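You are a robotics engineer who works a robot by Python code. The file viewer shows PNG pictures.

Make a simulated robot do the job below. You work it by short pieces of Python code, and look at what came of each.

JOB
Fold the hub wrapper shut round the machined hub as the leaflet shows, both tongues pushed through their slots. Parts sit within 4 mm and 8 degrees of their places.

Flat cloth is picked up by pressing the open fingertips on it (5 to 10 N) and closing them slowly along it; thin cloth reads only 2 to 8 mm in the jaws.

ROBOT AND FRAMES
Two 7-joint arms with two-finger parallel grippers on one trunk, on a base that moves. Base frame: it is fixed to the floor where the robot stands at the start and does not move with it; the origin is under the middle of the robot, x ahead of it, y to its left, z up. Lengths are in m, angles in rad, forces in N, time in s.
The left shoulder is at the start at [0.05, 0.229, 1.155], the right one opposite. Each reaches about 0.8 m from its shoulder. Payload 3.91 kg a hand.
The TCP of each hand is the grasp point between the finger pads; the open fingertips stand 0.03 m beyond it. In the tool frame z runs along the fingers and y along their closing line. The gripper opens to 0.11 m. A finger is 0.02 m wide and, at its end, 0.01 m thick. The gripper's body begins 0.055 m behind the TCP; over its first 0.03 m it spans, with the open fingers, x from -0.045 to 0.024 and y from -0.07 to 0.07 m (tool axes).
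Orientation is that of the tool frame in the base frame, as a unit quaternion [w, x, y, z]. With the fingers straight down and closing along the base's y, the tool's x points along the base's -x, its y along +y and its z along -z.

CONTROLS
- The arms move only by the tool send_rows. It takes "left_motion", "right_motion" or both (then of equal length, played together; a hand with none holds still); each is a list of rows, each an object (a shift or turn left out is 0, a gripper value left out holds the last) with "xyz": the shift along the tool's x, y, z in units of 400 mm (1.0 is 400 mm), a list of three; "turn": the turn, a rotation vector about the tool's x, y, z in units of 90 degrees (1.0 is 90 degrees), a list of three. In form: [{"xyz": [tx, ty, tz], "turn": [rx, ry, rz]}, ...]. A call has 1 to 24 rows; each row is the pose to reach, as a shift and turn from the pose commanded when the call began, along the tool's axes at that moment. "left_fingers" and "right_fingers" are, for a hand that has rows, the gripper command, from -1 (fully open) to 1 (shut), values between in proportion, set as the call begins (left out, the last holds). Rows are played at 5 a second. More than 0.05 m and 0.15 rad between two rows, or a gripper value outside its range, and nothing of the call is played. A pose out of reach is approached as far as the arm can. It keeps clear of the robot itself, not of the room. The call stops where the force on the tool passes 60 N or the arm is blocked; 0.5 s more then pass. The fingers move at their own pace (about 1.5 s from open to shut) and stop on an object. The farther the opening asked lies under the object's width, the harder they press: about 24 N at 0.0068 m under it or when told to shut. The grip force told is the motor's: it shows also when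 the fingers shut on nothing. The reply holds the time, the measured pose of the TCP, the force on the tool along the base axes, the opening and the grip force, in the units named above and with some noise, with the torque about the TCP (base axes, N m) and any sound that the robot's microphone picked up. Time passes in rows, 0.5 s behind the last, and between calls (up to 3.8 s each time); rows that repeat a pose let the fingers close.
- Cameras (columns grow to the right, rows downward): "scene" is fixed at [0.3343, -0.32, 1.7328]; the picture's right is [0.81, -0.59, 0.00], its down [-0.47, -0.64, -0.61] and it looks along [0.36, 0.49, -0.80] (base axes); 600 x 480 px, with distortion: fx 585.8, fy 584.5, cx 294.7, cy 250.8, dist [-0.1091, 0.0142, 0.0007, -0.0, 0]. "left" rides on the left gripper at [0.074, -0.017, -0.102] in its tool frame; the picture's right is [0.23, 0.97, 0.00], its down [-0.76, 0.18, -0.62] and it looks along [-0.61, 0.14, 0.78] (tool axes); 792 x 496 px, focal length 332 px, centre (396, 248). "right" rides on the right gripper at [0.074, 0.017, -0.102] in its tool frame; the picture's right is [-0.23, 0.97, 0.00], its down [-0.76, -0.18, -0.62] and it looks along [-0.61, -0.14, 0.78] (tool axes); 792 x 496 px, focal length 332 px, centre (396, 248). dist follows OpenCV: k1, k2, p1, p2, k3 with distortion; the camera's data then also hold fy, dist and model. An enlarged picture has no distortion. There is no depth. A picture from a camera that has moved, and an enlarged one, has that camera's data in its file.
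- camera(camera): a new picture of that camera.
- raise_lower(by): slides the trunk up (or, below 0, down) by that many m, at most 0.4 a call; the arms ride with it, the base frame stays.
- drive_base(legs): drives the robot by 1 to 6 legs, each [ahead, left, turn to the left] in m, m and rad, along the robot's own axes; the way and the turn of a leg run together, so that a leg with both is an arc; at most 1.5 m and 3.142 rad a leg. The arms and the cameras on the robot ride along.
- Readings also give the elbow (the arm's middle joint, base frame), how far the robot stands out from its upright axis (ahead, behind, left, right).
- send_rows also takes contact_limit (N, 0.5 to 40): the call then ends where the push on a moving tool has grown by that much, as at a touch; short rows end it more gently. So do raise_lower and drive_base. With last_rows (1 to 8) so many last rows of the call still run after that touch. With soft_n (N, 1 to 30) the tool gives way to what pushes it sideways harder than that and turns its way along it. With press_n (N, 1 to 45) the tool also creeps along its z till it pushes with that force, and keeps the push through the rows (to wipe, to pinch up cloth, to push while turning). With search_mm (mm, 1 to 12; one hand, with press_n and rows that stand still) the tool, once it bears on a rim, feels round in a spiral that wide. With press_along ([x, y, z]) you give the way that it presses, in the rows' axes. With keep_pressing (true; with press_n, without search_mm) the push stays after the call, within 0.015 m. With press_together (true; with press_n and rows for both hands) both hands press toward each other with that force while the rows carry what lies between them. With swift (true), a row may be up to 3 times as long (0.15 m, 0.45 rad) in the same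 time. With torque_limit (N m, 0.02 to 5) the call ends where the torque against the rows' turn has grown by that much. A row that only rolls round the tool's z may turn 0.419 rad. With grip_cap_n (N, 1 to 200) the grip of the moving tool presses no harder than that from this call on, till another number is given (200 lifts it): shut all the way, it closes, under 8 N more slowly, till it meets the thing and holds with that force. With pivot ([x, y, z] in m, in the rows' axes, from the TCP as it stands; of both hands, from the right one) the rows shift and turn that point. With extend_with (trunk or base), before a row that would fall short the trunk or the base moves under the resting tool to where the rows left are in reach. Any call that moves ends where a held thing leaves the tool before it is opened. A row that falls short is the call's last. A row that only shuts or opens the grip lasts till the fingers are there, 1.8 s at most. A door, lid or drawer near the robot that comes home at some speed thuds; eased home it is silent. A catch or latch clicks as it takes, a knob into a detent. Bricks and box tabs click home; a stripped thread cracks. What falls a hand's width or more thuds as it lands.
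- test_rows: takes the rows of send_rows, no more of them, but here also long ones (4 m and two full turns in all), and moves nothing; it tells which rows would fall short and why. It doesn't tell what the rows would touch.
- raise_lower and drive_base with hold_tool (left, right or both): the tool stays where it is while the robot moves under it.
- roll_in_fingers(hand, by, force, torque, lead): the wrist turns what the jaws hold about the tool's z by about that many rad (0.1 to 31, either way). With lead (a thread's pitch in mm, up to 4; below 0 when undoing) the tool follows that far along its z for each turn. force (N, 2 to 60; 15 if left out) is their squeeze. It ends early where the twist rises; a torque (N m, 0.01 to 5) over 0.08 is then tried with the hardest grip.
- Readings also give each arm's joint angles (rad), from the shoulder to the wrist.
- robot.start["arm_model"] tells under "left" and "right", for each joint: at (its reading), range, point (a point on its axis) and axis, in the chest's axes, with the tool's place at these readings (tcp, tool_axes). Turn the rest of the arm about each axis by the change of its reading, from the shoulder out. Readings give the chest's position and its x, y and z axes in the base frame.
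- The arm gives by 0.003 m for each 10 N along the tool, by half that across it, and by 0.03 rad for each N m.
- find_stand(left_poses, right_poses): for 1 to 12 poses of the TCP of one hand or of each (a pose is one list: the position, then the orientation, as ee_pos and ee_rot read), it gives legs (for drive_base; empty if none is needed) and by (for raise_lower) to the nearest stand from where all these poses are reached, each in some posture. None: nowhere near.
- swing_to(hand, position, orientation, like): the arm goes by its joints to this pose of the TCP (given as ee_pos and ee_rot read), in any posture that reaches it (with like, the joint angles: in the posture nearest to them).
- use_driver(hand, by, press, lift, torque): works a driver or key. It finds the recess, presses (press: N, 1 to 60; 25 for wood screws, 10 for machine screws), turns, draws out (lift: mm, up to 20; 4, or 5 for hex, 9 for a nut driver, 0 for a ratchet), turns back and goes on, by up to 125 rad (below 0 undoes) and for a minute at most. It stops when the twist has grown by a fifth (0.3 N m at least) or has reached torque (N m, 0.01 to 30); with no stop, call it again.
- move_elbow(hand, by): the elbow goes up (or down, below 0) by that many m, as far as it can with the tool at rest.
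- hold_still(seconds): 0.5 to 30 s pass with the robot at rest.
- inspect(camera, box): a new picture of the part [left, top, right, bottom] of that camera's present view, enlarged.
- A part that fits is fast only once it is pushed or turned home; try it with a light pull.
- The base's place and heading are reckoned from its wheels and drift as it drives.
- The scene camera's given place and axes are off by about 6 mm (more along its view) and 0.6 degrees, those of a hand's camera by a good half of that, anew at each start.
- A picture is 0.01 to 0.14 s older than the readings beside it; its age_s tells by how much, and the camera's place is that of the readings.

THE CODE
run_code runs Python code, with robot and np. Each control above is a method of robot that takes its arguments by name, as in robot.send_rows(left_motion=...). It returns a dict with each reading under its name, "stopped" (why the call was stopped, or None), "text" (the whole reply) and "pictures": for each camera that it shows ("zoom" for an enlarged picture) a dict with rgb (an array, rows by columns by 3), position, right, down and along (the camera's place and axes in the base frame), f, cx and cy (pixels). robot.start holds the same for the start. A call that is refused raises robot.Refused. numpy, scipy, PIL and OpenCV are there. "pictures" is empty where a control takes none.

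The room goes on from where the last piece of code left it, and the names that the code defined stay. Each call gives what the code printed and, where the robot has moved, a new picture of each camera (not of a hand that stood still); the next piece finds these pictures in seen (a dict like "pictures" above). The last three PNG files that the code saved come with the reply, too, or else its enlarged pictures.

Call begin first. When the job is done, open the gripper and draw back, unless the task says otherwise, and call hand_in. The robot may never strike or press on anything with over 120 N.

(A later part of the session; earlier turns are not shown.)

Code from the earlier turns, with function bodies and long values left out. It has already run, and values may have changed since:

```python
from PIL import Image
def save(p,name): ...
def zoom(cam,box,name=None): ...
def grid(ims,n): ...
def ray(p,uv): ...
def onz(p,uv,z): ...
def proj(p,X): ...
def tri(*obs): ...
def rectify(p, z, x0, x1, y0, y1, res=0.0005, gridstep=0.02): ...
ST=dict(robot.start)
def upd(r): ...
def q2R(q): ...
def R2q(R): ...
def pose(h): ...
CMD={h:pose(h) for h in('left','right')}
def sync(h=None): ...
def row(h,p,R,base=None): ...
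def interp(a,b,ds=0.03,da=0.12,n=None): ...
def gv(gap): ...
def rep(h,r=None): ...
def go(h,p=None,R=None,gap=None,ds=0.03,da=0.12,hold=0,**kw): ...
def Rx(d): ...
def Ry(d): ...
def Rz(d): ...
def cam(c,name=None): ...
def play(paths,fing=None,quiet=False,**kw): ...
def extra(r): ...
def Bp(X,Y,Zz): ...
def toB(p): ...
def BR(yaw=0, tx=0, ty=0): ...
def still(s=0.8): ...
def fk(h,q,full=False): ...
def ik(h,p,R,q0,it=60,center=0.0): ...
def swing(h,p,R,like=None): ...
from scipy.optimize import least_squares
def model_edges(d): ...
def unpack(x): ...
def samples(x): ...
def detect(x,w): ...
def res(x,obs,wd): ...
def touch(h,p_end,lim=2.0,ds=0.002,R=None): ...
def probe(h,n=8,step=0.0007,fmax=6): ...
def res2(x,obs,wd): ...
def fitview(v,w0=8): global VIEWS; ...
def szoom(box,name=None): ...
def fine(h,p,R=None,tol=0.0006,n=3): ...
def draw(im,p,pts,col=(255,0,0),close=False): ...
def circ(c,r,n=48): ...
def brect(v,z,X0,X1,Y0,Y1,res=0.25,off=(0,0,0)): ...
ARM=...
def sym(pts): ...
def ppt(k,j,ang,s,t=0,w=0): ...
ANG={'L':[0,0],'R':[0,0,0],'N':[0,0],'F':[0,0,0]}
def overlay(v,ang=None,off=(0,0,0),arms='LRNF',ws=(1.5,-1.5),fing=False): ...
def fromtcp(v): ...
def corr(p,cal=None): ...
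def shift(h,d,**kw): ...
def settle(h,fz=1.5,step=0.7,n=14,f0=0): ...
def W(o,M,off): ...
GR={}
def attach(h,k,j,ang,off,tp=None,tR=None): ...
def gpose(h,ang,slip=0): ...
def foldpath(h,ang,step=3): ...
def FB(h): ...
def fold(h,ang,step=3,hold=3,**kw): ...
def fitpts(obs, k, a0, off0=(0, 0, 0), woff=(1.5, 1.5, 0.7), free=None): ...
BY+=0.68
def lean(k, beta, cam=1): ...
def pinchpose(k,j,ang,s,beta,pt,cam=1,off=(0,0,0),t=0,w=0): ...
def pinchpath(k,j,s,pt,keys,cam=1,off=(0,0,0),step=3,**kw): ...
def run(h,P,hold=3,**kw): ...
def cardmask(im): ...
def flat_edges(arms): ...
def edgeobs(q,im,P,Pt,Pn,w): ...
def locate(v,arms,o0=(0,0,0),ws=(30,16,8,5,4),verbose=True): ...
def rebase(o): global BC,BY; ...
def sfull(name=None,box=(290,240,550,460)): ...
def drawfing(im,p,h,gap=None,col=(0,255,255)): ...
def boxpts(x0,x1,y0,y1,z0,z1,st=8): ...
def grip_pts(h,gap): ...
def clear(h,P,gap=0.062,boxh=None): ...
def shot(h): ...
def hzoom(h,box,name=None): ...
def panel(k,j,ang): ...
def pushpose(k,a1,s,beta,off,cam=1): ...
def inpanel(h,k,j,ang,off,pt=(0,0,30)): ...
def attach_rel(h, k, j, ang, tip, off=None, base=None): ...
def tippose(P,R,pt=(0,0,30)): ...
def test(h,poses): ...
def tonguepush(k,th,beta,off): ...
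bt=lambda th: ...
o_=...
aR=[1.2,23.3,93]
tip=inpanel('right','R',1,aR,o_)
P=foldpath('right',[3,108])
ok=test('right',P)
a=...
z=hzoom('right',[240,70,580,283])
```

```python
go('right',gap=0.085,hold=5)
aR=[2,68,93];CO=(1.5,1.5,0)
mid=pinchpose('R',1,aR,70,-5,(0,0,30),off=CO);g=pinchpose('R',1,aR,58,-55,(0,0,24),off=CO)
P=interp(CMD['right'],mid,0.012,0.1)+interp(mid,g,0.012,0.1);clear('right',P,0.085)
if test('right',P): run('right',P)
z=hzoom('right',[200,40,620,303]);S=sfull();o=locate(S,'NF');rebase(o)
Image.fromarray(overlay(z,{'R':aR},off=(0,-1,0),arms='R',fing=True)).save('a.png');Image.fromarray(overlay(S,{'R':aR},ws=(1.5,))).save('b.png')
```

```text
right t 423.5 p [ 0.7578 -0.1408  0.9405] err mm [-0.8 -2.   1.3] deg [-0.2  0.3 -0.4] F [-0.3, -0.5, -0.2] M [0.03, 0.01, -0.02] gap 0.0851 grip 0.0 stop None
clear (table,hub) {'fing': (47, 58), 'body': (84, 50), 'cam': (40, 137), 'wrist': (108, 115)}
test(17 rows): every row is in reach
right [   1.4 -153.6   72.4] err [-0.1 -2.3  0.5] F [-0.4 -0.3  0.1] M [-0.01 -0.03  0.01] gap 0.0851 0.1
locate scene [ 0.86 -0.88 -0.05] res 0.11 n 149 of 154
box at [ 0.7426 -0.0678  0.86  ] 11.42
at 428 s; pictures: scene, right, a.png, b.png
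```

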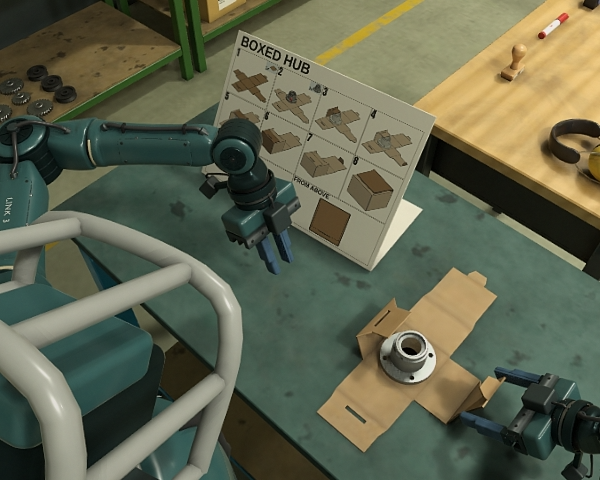

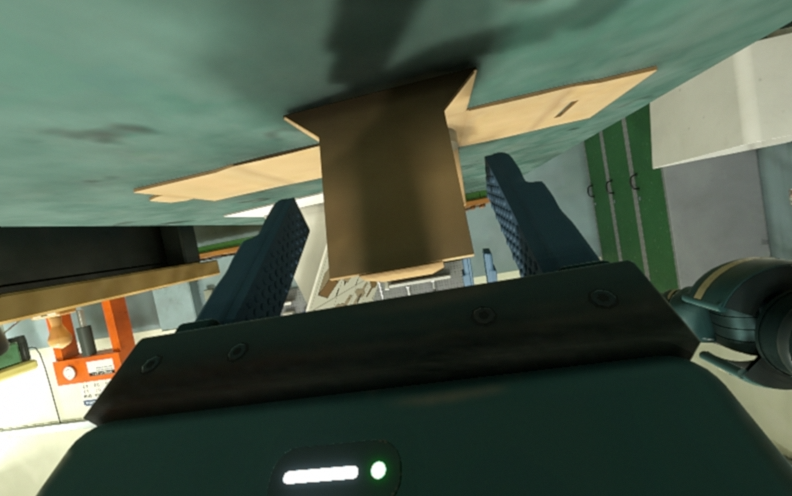

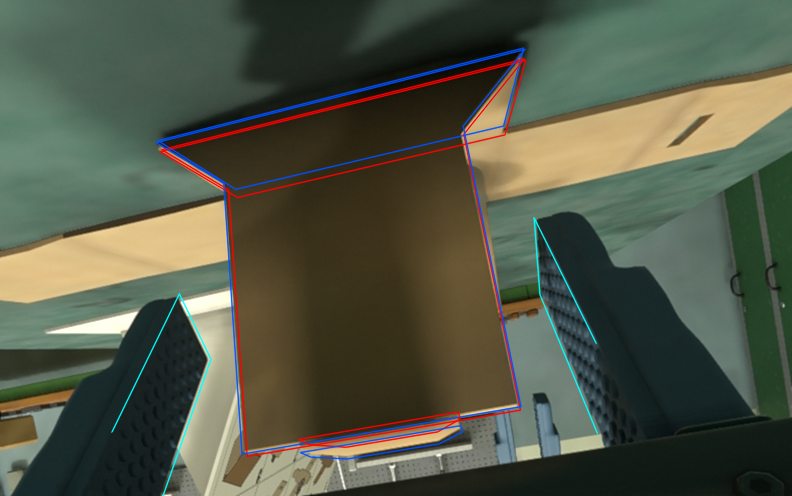

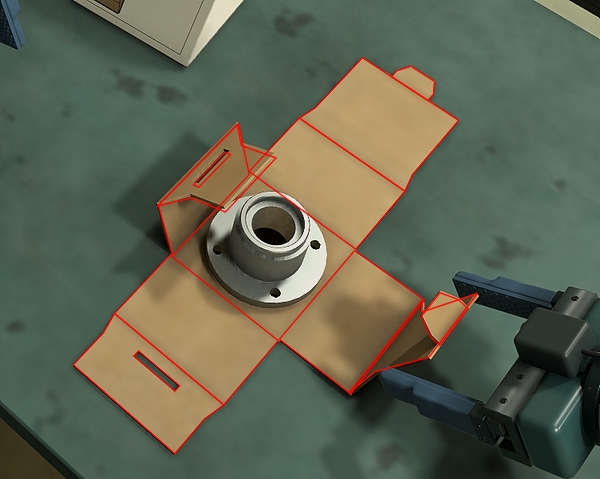

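```python
shift('right',[-0.8,0,0],hold=2,quiet=True)
go('right',gap=0.0,hold=8,grip_cap_n=18)
tip=inpanel('right','R',1,aR,(0,-1,0));print(tip)
attach_rel('right','R',1,aR[:2],[tip[0],0,tip[2]])
keys=([2,90],[1.5,115],[1.5,133],[8,100],[35,90],[62,88])
P=[];a0=GR['right']['ang'].copy()
for a in keys: P+=foldpath('right',a);GR['right']['ang']=np.array(a,float)
GR['right']['ang']=a0;clear('right',P,0.062);ok=test('right',P)
if ok and 0.058<ST['right_finger_gap']<0.064:
    for a in keys:
        r=fold('right',a,2.5)
        if a==[1.5,133]: z1=hzoom('right',[200,40,620,303])
        if r.get('short'): break
z=hzoom('right',[200,40,620,303]);Image.fromarray(grid([overlay(z1,{'R':[1.5,133,93]},off=(0,-1,0),arms='R'),overlay(z,{'R':a+[93]},off=(0,-1,0),arms='RL')],1)).save('b.png')
```

```text
right t 431.1 p [ 0.772  -0.2184  0.9329] err mm [-0.3 -3.2  1. ] deg [-0.  -0.1 -0.1] F [0.0, 0.8, -0.3] M [0.01, 0.01, 0.03] gap 0.0609 grip 16.4 stop None
[53.9 -1.   4.1]
TCP in panel [ 78.4746   0.0211 -13.1073]
off [-0.1  2.  -1. ]
clear (table,hub) {'fing': (37, 22), 'body': (89, 60), 'cam': (50, 130), 'wrist': (118, 136)}
test(18 rows): every row is in reach
right [2, 90] err [-1.1 -3.4 -0.3] F [-1.1 -1.4  0. ] M [-0.09  0.01  0.07] gap 0.0609 16.8
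right [1.5, 115] err [-0.3 -3.1  1.6] F [ 0.6 -1.6  1.2] M [-0.05  0.14  0.  ] gap 0.0609 16.5
right [1.5, 133] err [ 0.2 -2.1  0.1] F [ 1.6 -0.6  2.3] M [-0.08  0.01 -0.01] gap 0.0609 16.4
right [8, 100] err [-0.1 -2.6  0.4] F [0.1 0.4 0.1] M [ 0.1   0.07 -0.01] gap 0.0609 16.4
right [35, 90] err [-0.4 -3.5 -0.3] F [ 0.4  0.3 -2.1] M [ 0.04  0.19 -0.01] gap 0.0609 16.1
right [62, 88] err [ 0.5 -2.2  0.7] F [-2.8 -2.4 -0.1] M [-0.1   0.11  0.01] gap 0.0609 16.2
at 448 s; pictures: scene, right, b.png
```

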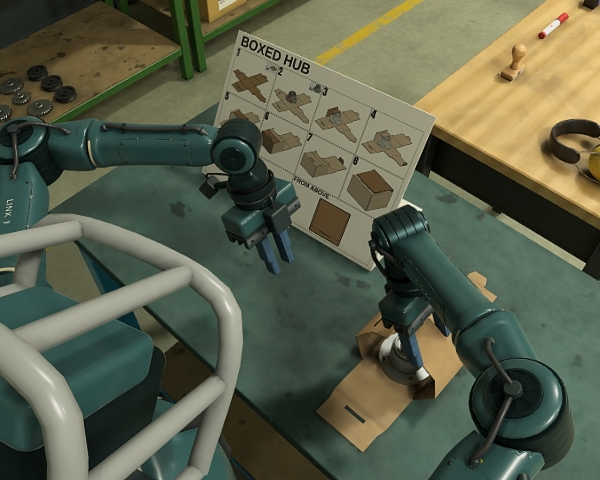

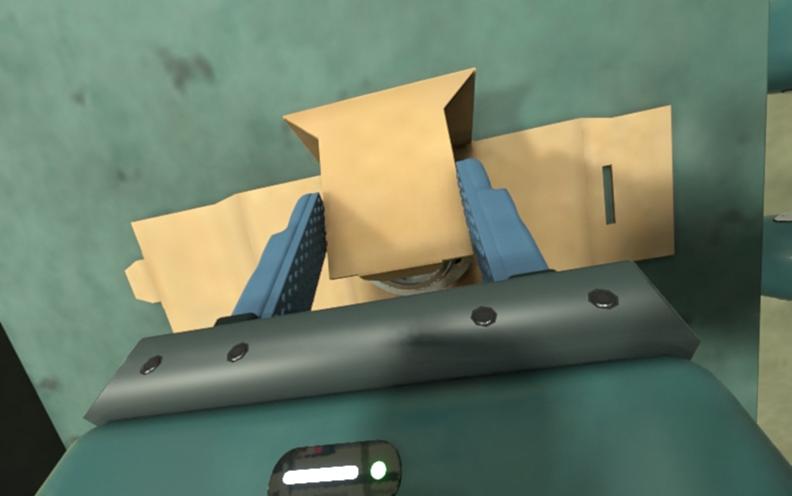

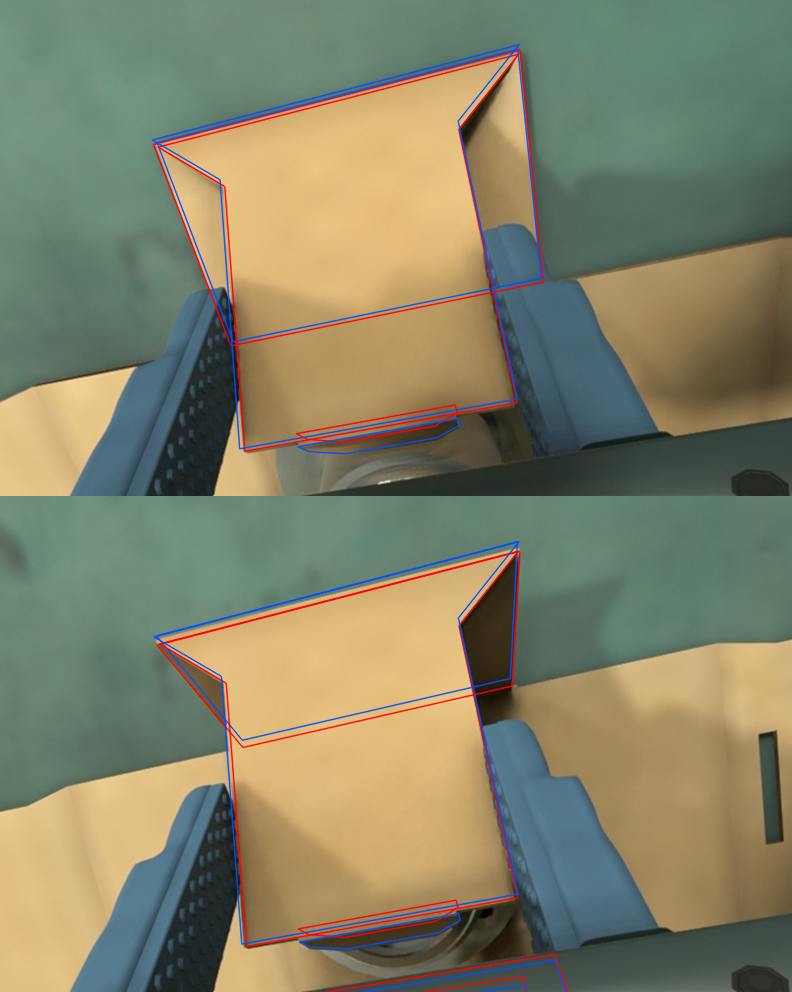

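```python
fold('right',[38,89],3)
go('right',gap=0.085,hold=5)
p,R=CMD['right'];P=interp(CMD['right'],(p-R[:,2]*0.07,R),0.015)
P+=interp(P[-1],(Bp(-20,-200,190),BR(-270)),0.025,0.12);P+=interp(P[-1],(Bp(-20,-200,190),BR(-180)),0.025,0.14);P+=interp(P[-1],(Bp(-20,-220,190),BR(-90)),0.025,0.14)
run('right',P);print(ST['right_joint angles'])
S=sfull();o=locate(S,'NF');rebase(o);s=szoom([345,300,485,412])
Image.fromarray(overlay(s,{'R':[34,89,93]},ws=(-1.5,),arms='LR')).save('b.png');save(s,'a.png')
```

```text
right [38, 89] err [-1.9 -2.7 -0.1] F [ 0.9  0.6 -1. ] M [-0.01  0.02 -0.05] gap 0.0609 16.7
right t 452.0 p [ 0.7534 -0.1311  0.9701] err mm [-1.3 -3.1 -0.1] deg [ 0.3  0.3 -0.3] F [-0.2, -0.1, -0.5] M [0.0, 0.0, 0.02] gap 0.0851 grip 0.0 stop None
right [ -20.2 -221.7  190.8] err [-0.2 -1.7  0.8] F [0.3 0.4 0.4] M [-0.04  0.01  0.02] gap 0.0851 0.1
[1.806, 0.857, -1.637, 1.632, -1.412, 1.674, -0.813]
locate scene [-1.05  0.83 -0.22] res 0.11 n 129 of 154
box at [ 0.7414 -0.0672  0.86  ] 11.21
at 460 s; pictures: scene, right, b.png, a.png
```

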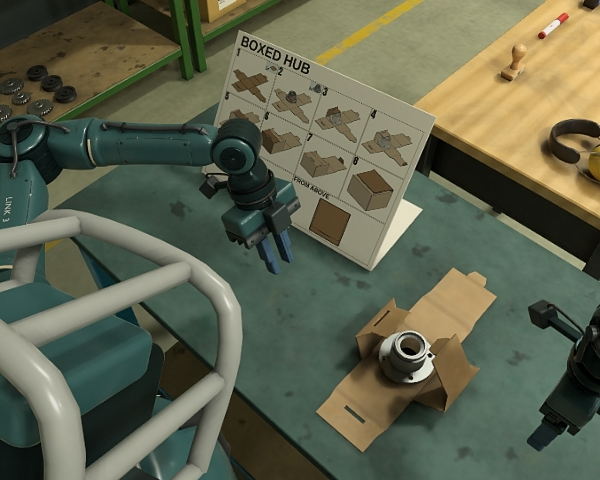

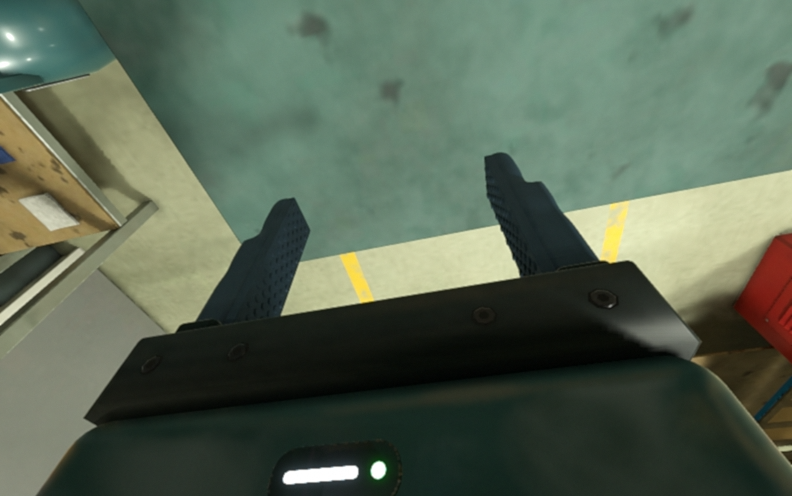

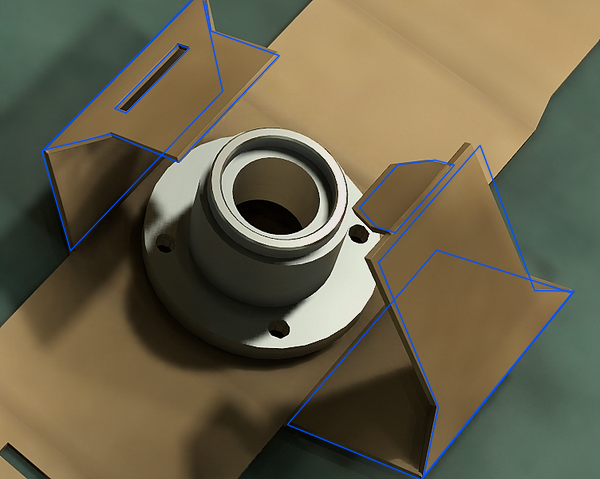

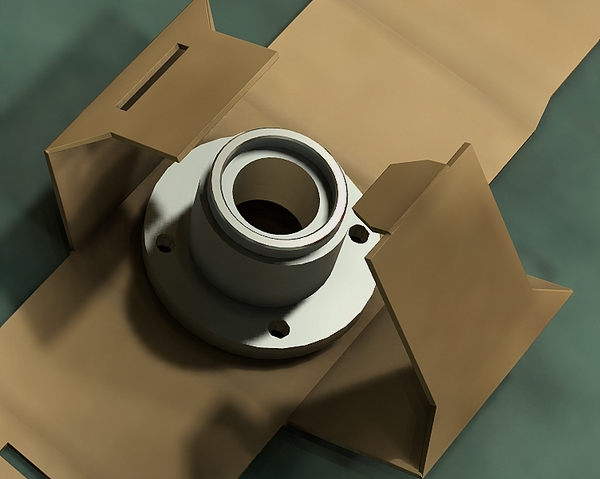

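```python
aR,o_=fitpts([(s,(1,89,-30.9,-1.5),(371,259)),(s,(1,89,30.9,-1.5),(470,143)),(s,(2,20.6,11.7,-1.5),(393,163)),(s,(2,20.6,-11.7,-1.5),(354,207)),(s,(1,17.7,-30.9,-1.5),(437,406)),(s,(1,0,49.2,-1.5),(572,291))],'R',[34,90,90],woff=(.2,.2,.1))
ANG['R']=list(aR)
OFFL=(1.5,0,0);BH=-50
g=pushpose('L',50,46,BH,OFFL);g0=(g[0]+Rz(BY)@np.array([0,0.03,0.01]),g[1])
P=interp(CMD['left'],(g0[0]+[0,0,0.05],g0[1]),0.02,0.1);P+=interp(P[-1],g0,0.012)+interp(g0,g,0.01)+[pushpose('L',a,46,BH,OFFL) for a in np.arange(52.5,90.1,2.5)]
clear('left',P,0.05)
if test('left',P): run('left',P,fing={'left':gv(0.05)})
s=szoom([345,300,485,412]);Image.fromarray(overlay(s,{'L':[90,83]},ws=(-1.5,),arms='LR')).save('b.png')
```

```text
ang [34.2 90.6 93.9] off [-0.  0. -0.] res px [ 0.3  0.2  2.8 -0.4 -1.4  0.9 -0.7 -0.  -0.8  0.1  1.5 -0.8]
clear (table,hub) {'fing': (20, 29), 'body': (64, 98), 'cam': (27, 150), 'wrist': (95, 176)}
test(16 rows): every row is in reach
left [ 0.4 83.4 59.2] err [-1.1  1.5  0.1] F [1.1 0.7 0.7] M [ 0.01  0.03 -0.02] gap 0.0501 0.1
at 468 s; pictures: scene, left, b.png
```

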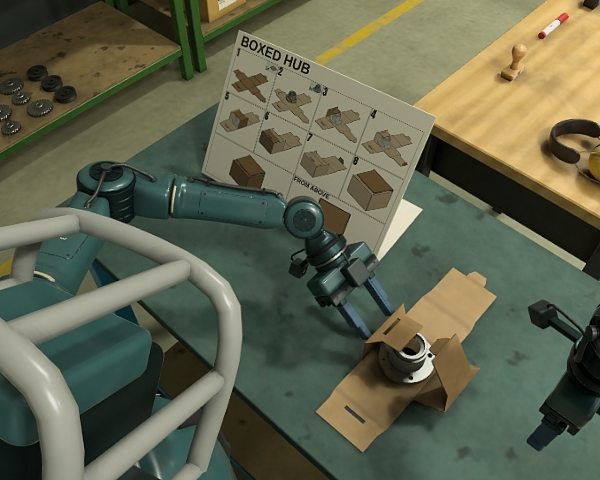

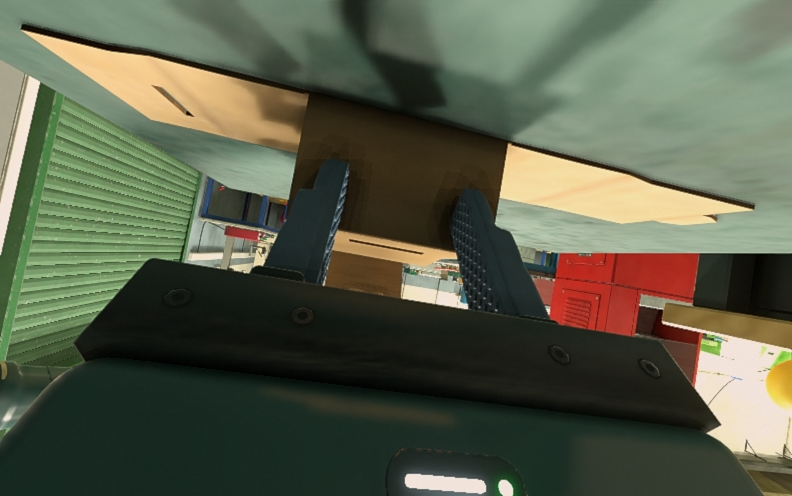

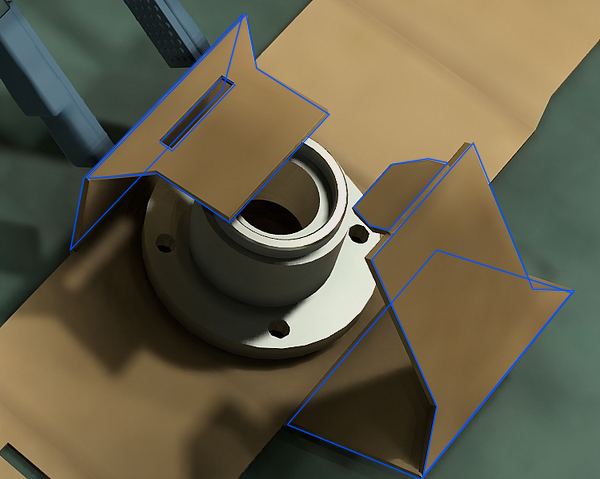

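```python
ANG['L']=[90,83];CO=(0.7,1.5,0);b0=aR[0]+aR[1]-180
g=pinchpose('R',1,aR,35,b0,(0,0,25),cam=-1,off=CO);pre=(g[0]-g[1][:,2]*0.05,g[1])
P=interp(CMD['right'],pre,0.02,0.1)+interp(pre,g,0.008);clear('right',P,0.085)
if test('right',P): run('right',P)
print(ST['right_joint angles'])
z=hzoom('right',[200,20,620,283]);Image.fromarray(overlay(z,off=(0,-1,0),arms='R',ws=(-1.5,),fing=True)).save('a.png')
```

```text
clear (table,hub) {'fing': (54, 56), 'body': (74, 129), 'cam': (171, 164), 'wrist': (116, 207)}
test(17 rows): every row is in reach
right [   0.8 -103.8   79.8] err [ 0.1 -2.2  0.5] F [0.4 0.2 0.9] M [-0.03  0.02  0.02] gap 0.0851 0.1
[1.223, 0.857, -1.407, 1.489, -0.862, 1.012, -1.304]
at 472 s; pictures: scene, right, a.png
```

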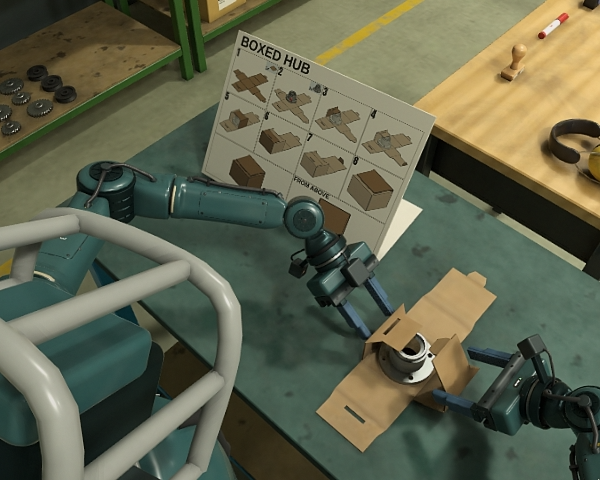

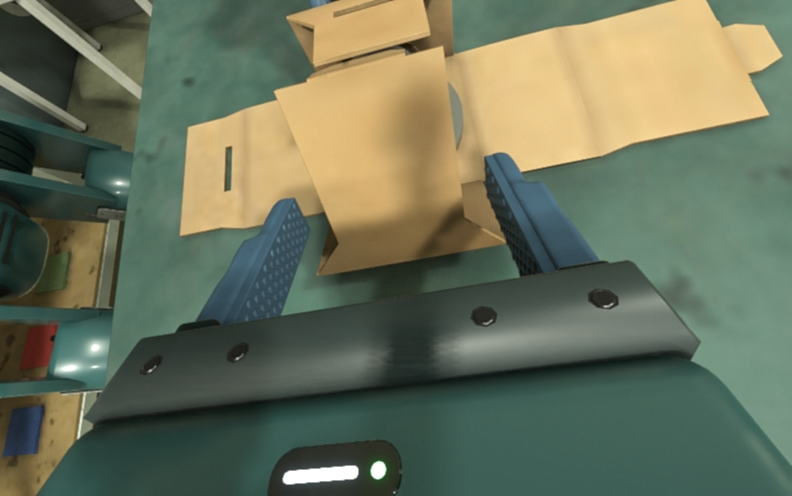

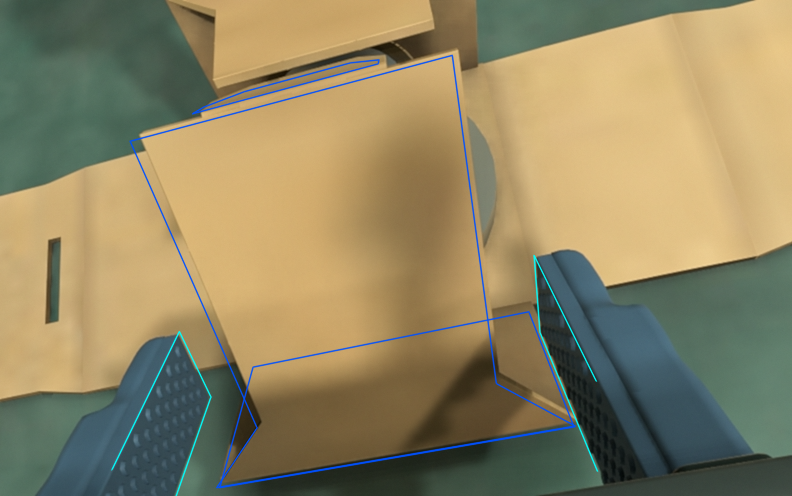

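```python
a,o_=fitpts([(z,(1,89,-30.9,-1.5),(141,137)),(z,(1,89,30.9,-1.5),(458,53)),(z,(1,17.7,-30.9,-1.5),(261,423)),(z,(1,17.7,30.9,-1.5),(497,371))],'R',aR,(1,-1,0),woff=(2,2,.5),free=[1,2,1])
tip=inpanel('right','R',1,a,o_);print(tip)
shift('right',[-tip[1],0,0],hold=2,quiet=True)
go('right',gap=0.0,hold=8,grip_cap_n=200)
z=hzoom('right',[250,20,490,170],'a.png');z2=hzoom('right',[260,130,540,305],'b.png')
```

```text
ang [32.9 92.6 93.9] off [ 1.3  1.1 -0.1] res px [-1.  -0.4 -0.9 -0.4  0.9 -0.5  2.2  7.9]
[35.9 -0.4  2.9]
right t 474.7 p [ 0.7628 -0.169   0.94  ] err mm [ 0.6 -2.3  0.7] deg [0.1 0.1 0.1] F [0.5, -1.0, 0.0] M [-0.01, -0.01, 0.01] gap 0.0607 grip 24.1 stop None
at 475 s; pictures: scene, right, a.png, b.png
```

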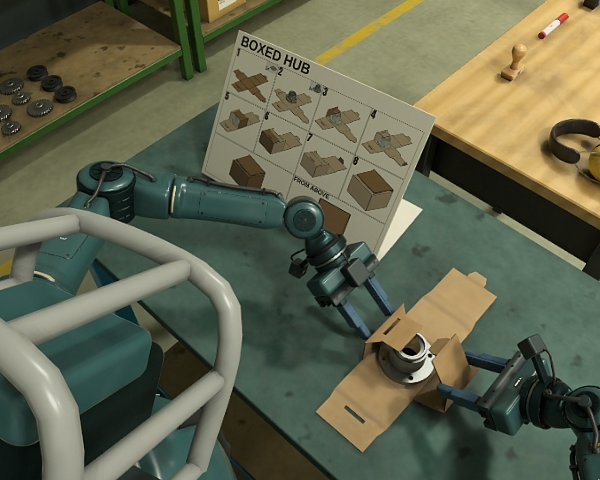

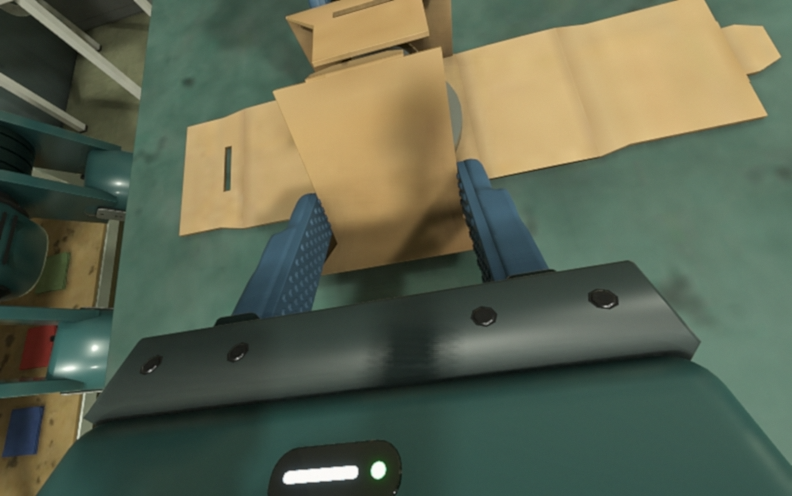

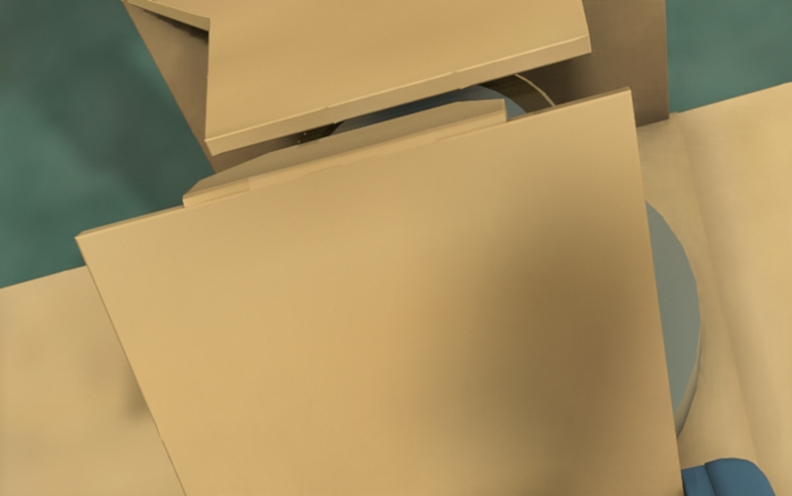

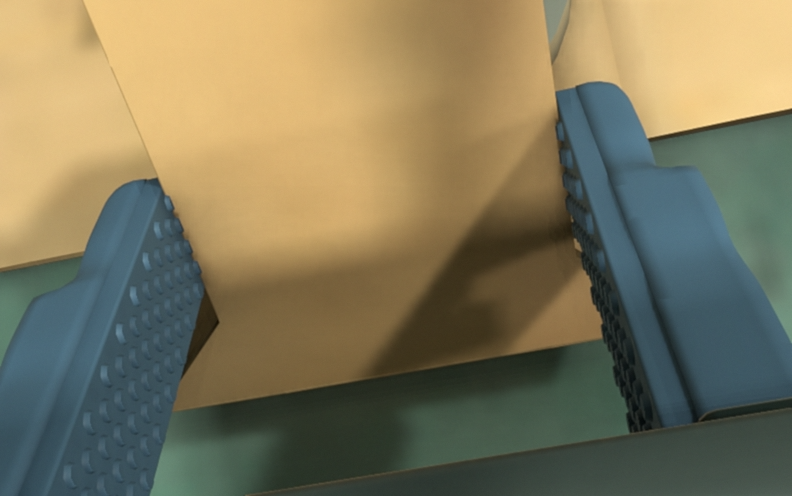

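```python
def solve_tip(k,U,Zt,a3,a0):
    # U: position along the arm's outward direction of the tongue's tip centre
    f=lambda x:[ppt(k,2,[x[0],x[1],a3],20.6)@ARM[k]['u']-U,ppt(k,2,[x[0],x[1],a3],20.6)[2]-Zt]
    return least_squares(f,a0).x
run('left',[pushpose('L',a,46,BH,OFFL) for a in np.arange(91,97.1,1.5)])
ANG['L']=[97,83];sl=ppt('L',1,ANG['L'],13.85,0,-1.5);print('slot top',sl)
attach_rel('right','R',1,[33.3,92],[35.9,0,2.9])
keys=[[50,90],[66,86]]+[list(solve_tip('R',-Y,Zt,93,[80,80]).round(1)) for Y,Zt in((15,71),(sl[1],sl[2]+8))]
print(keys,[ppt('R',2,list(a)+[93],20.6).round(1) for a in keys])
P=[];a0=GR['right']['ang'].copy()
for a in keys: P+=foldpath('right',a);GR['right']['ang']=np.array(a,float)
GR['right']['ang']=a0;clear('right',P,0.062);ok=test('right',P)
if ok:
    for a in keys:
        r=fold('right',a,2.0)
        if r.get('short'): break
z=hzoom('right',[250,10,490,160]);zl=hzoom('left',[290,190,490,315]);s=szoom([345,290,465,386])
aa={'R':list(a)+[93]}
Image.fromarray(grid([z['rgb'],overlay(z,aa,off=(1.3,-0.5,0),arms='LR',ws=(-1.5,))],1)).save('a.png');save(zl,'b.png');Image.fromarray(grid([s['rgb'],overlay(s,aa,arms='LR',ws=(-1.5,))],2)).save('c.png')
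```

```text
left [ 1.8 76.4 60. ] err [0.3 0.1 1. ] F [ 0.5  0.8 -0.3] M [ 0.    0.   -0.02] gap 0.05 0.0
slot top [ 0.     30.045  60.8654]
TCP in panel [ 35.6424   0.     -27.0989]
off [ 1.1  3.  -0.9]
[[50, 90], [66, 86], [np.float64(68.0), np.float64(91.2)], [np.float64(81.9), np.float64(81.1)]] [array([  0. , -10.6,  89.8]), array([ 0. , 10.8, 81.3]), array([ 0., 15., 71.]), array([ 0. , 30.1, 68.9])]
clear (table,hub) {'fing': (57, 18), 'body': (80, 98), 'cam': (176, 142), 'wrist': (125, 178)}
test(20 rows): every row is in reach
right [50, 90] err [-0.8 -2.   0.3] F [-0.4  0.2 -1.5] M [ 0.03  0.16 -0.07] gap 0.0607 24.6
right [66, 86] err [ 0.4 -3.   0.6] F [ 0.  -0.3 -3.6] M [ 0.03 -0.07  0.07] gap 0.0607 23.8
right [np.float64(68.0), np.float64(91.2)] err [-0.9 -2.8 -0.1] F [ 0.9  0.1 -3. ] M [ 0.07 -0.04 -0.02] gap 0.0607 24.4
right [np.float64(81.9), np.float64(81.1)] err [-0.2 -3.2  0.3] F [ 0.9 -0.4 -3.8] M [ 0.02 -0.05 -0.04] gap 0.0607 24.0
at 485 s; pictures: scene, right, left, a.png, b.png, c.png
```

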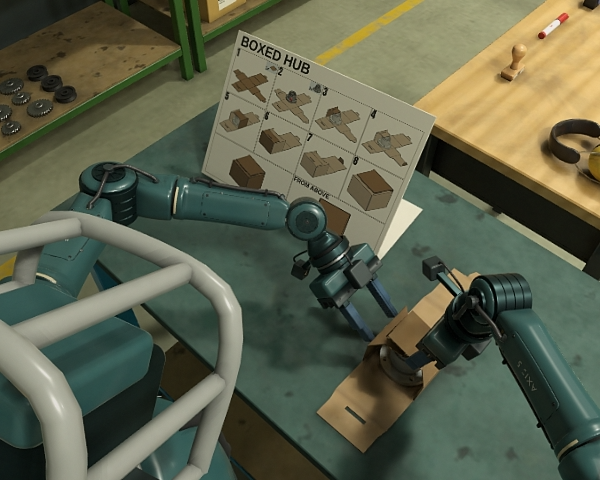

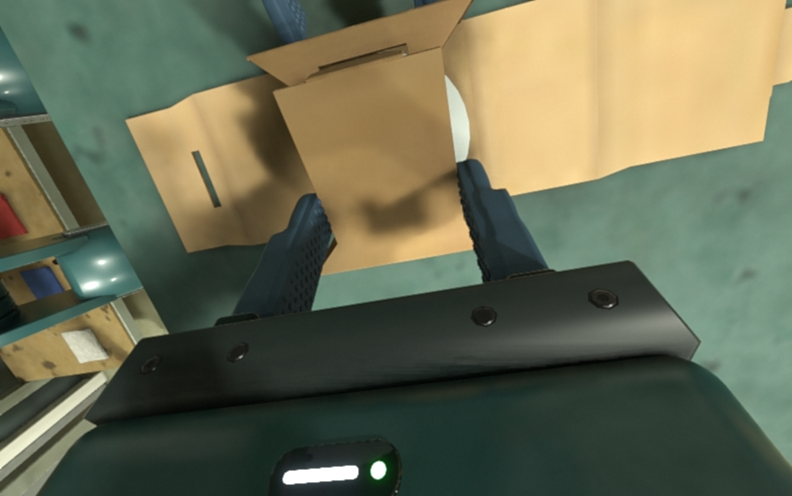

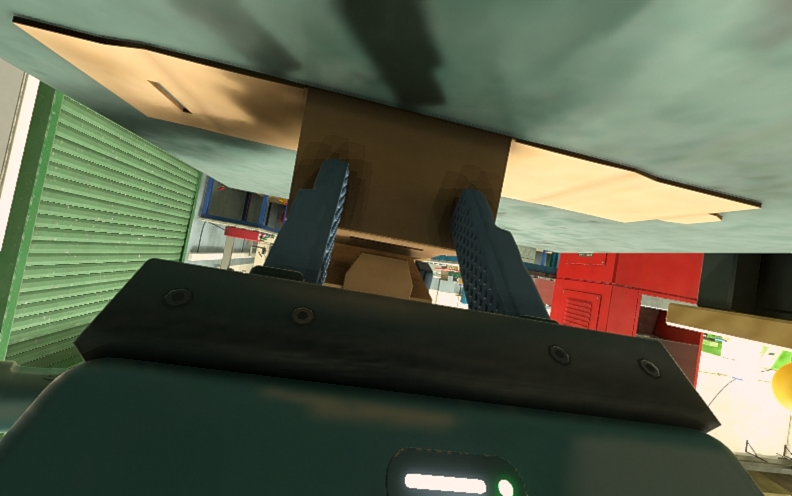

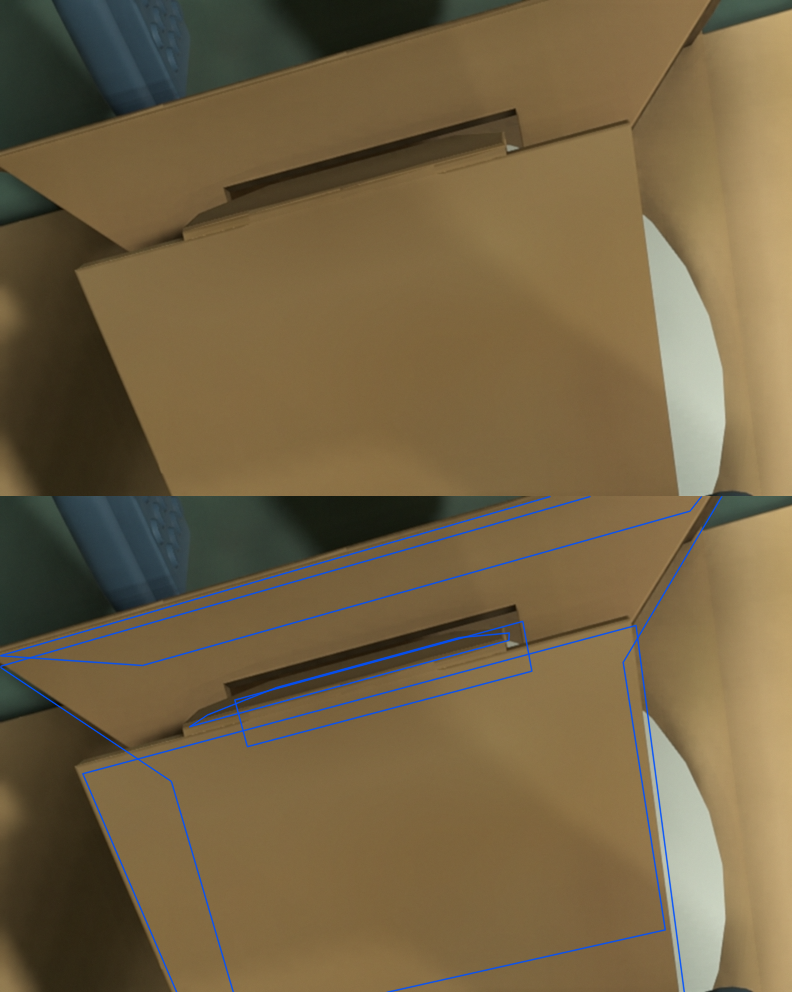

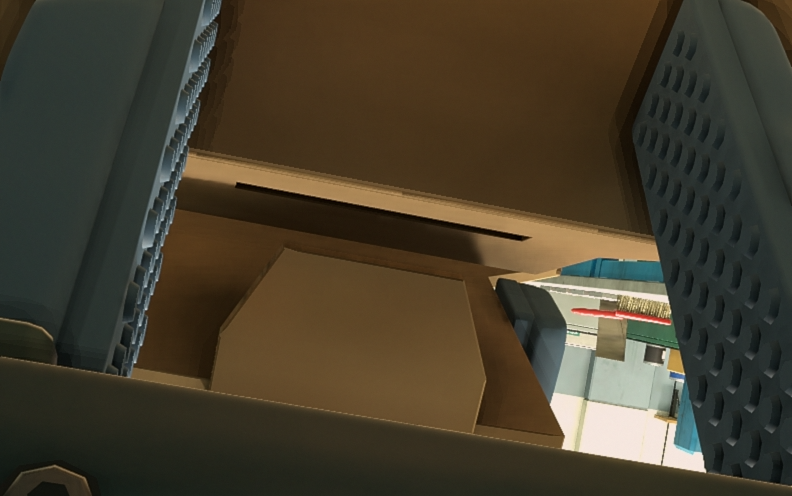

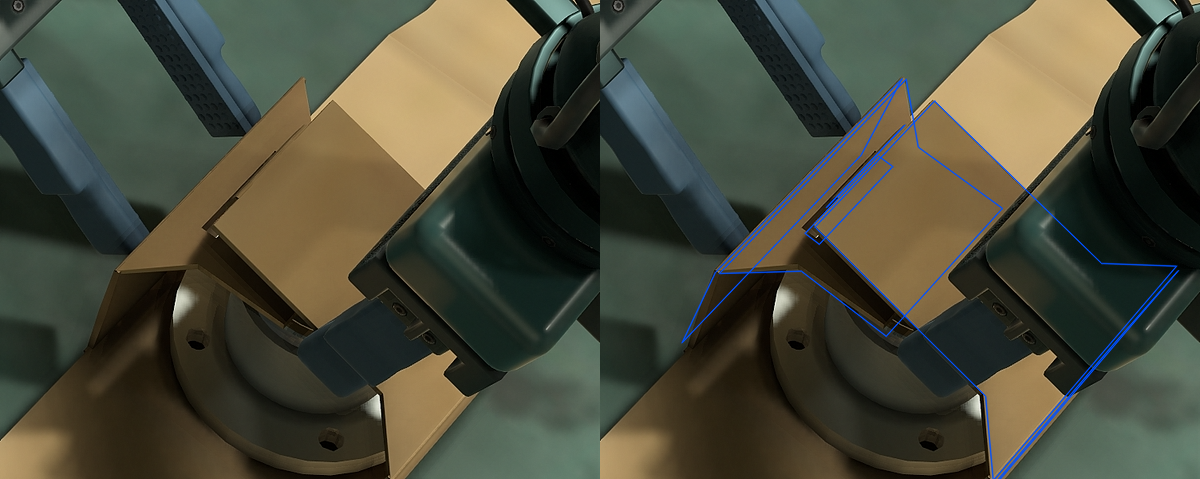

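```python
def onZ(v,uv,zmm): return toB(onz(corr(v),uv,0.86+zmm/1000))
def onY(v,uv,Y):
    o,d=ray(corr(v),uv);o=toB(o);d=d@Rz(BY);return o+d*(Y-o[1])/d[1]
print('R cam slot outer edge',onZ(z,(224,188),61),onZ(z,(516,109),61))
print('R cam tip outer edge',onZ(z,(268,183),70),onZ(z,(452,134),70),'shoulder',onZ(z,(197,214),82),onZ(z,(504,132),82))
print('R cam flap end',onZ(z,(76,271),91),onZ(z,(630,124),91))
print('L cam tip',onY(zl,(286,248),32),onY(zl,(464,280),32),'slot far edge',onY(zl,(236,187),28),onY(zl,(531,240),28))
print('model tip outer',ppt('R',2,aa['R'],20.6,0,-1.5),'flap end',ppt('R',1,aa['R'],89,0,-1.5))
```

```text
R cam slot outer edge [-18.8676  34.4116  61.    ] [20.2924 34.2528 61.    ]
R cam tip outer edge [-10.9955  31.9625  70.    ] [12.3814 31.807  70.    ] shoulder [-17.3423  28.6259  82.    ] [18.8045 28.4595 82.    ]
R cam flap end [-29.8122  24.7877  91.    ] [31.6798 24.5985 91.    ]
L cam tip [-9.5977 32.     68.8097] [14.0107 32.     68.7459] slot far edge [-17.232  28.     62.127] [22.8758 28.     61.7799]
model tip outer [ 0.     31.5143 69.2773] flap end [ 0.     24.6367 90.337 ]
at 485 s; pictures: none, as the robot has not moved
```

```python
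def solve_cross(k,U,Zt,s,a3,a0):
    f=lambda x:[ppt(k,2,[x[0],x[1],a3],s)@ARM[k]['u']-U,ppt(k,2,[x[0],x[1],a3],s)[2]-Zt]
    return least_squares(f,a0).x
GR['right']['t']=GR['right']['t']+np.array([0,0,0.0008])
YS=31.0
for Zt,s_ in((66,20.6),(62.5,20.6),(59.4,20.6),(59.4,17)):
    a=solve_cross('R',-YS,Zt,s_,93,GR['right']['ang']).round(2);r=fold('right',list(map(float,a)),0.7,hold=3);print('   left',FB('left')[0].round(1))
    if r.get('short'): break
z=hzoom('right',[250,10,490,160],'a.png');zl=hzoom('left',[290,190,490,315],'b.png');s=szoom([345,290,465,386],'c.png')
```

```text
right [82.64, 82.28] err [ 0.2 -2.2  0.5] F [-0.7 -0.5 -1.2] M [-0.02  0.01 -0.02] gap 0.0607 23.5
   left [0.7 0.7 0.9]
right [82.59, 84.55] err [-0.6 -1.9  0.3] F [-1.3 -0.8  0.3] M [-0.05  0.17 -0.03] gap 0.0607 24.0
   left [0.5 0.3 0.5]
right [82.66, 86.45] err [-0.3 -2.6 -0.5] F [-3.  -0.6 -3.1] M [0.06 0.01 0.12] gap 0.0607 24.0
   left [0.9 0.6 0.9]
right [83.19, 88.25] err [-0.7 -2.2 -0.3] F [ 0.5 -0.4 -1.1] M [-0.    0.19  0.02] gap 0.0607 24.4
   left [-0.1  0.6  0.1]
at 491 s; pictures: scene, right, a.png, b.png, c.png
```

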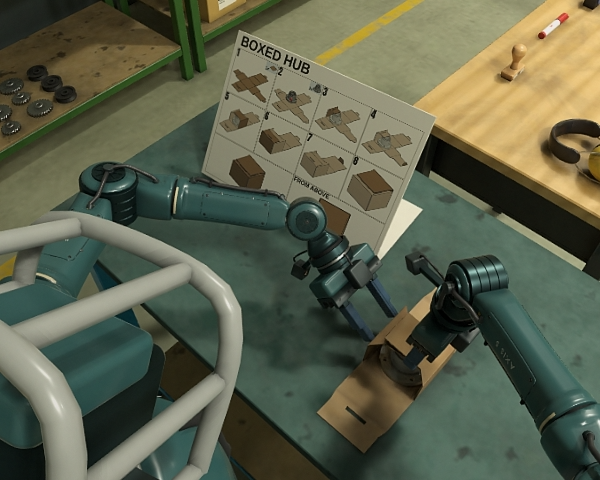

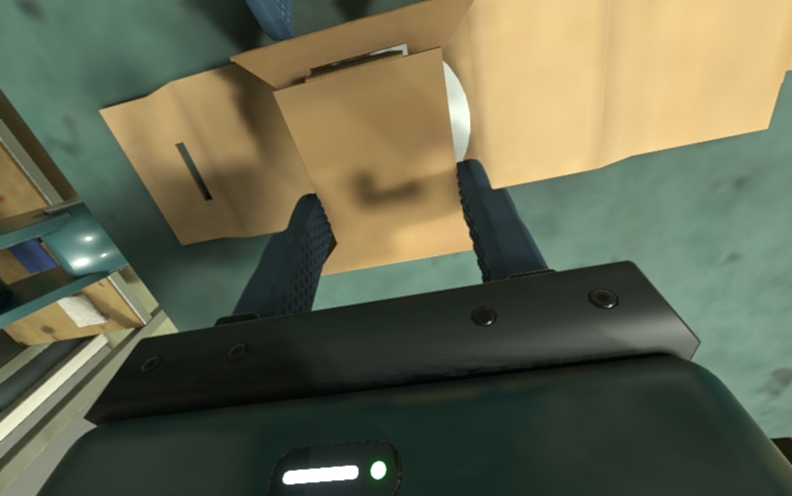

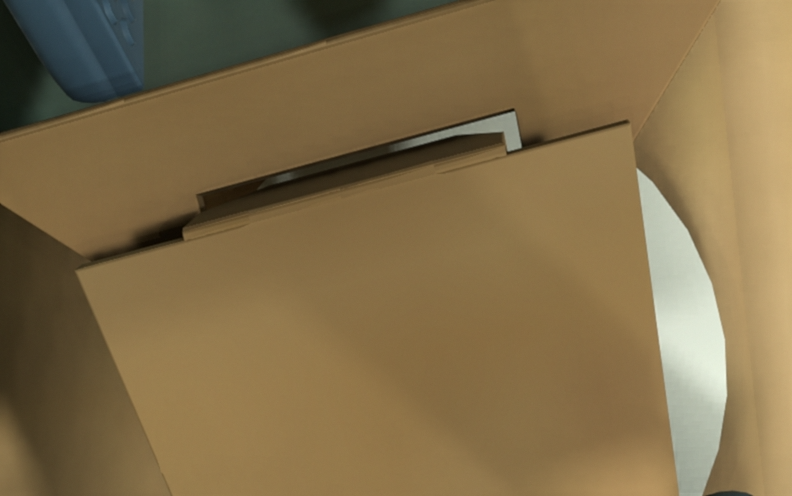

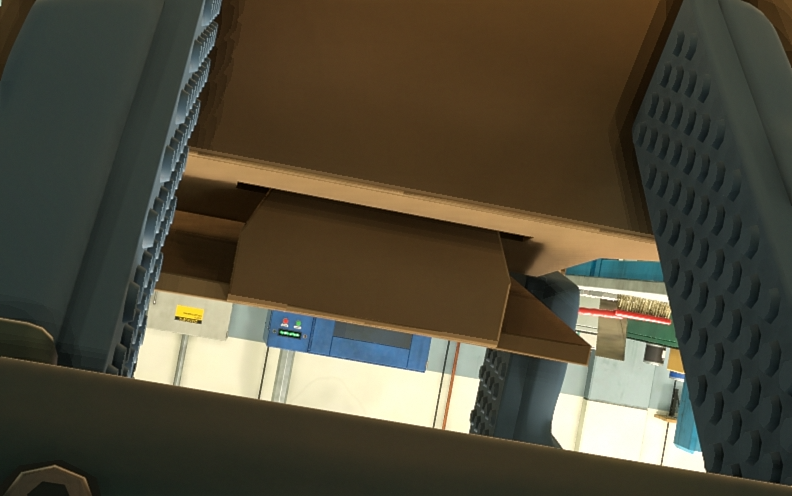

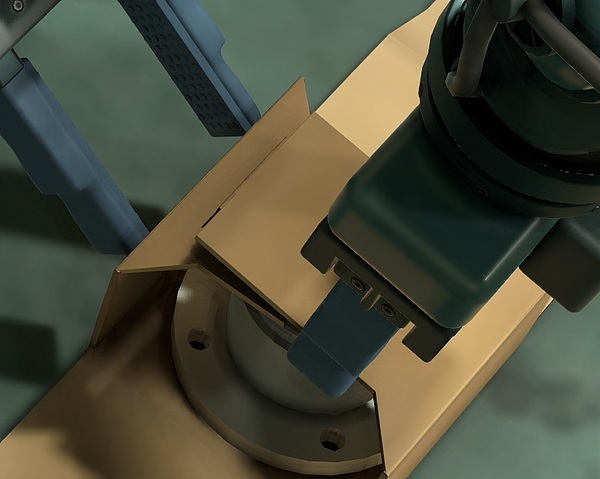

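```python
def both(aL1,s_,n=4,dY=0.95,aL0=[97]):
    PL=[];PR=[];l0=both.l;s0=both.s;a=GR['right']['ang']
    for t in np.arange(1,n+1)/n:
        l=l0+(aL1-l0)*t;ss=s0+(s_-s0)*t;sl=ppt('L',1,[l,180-l],13.85)
        a=solve_cross('R',-(sl[1]+dY),sl[2],ss,93,a);PL.append(pushpose('L',l,46,BH,OFFL));PR.append(gpose('right',a))
    r=play({'left':PL+[PL[-1]]*3,'right':PR+[PR[-1]]*3},quiet=True);both.l=aL1;both.s=s_;GR['right']['ang']=a
    print(aL1,s_,a.round(1),'R',FB('right')[0].round(1),FB('right')[1].round(2),'L',FB('left')[0].round(1));return r
both.l=97;both.s=17
for l,s_ in((95,15),(92.5,12),(90.5,9),(90,6.5)):
    r=both(l,s_)
    if r.get('short') or np.linalg.norm(ST['right_force'])>8: break
z=hzoom('right',[250,10,490,160],'a.png');zl=hzoom('left',[290,190,490,315],'b.png');s=szoom([345,290,465,386],'c.png')
```

```text
95 15 [85.3 87.4] R [ 1.8 -1.2 -0.4] [-0.02  0.17 -0.02] L [-0.8  1.   0.1]
92.5 12 [87.9 86.7] R [ 0.6 -1.1 -3.4] [0.04 0.13 0.01] L [ 0.1  0.8 -0.2]
  >> heard: click
90.5 9 [90.  86.6] R [ 0.7 -1.4 -2.1] [ 0.06  0.19 -0.03] L [ 0.1  0.7 -0.4]
  >> heard: click
90 6.5 [90.5 87.7] R [ 2.  -1.9 -3.3] [ 0.13  0.12 -0.06] L [-1.2  0.6  0.4]
at 497 s; pictures: scene, right, left, a.png, b.png, c.png
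```

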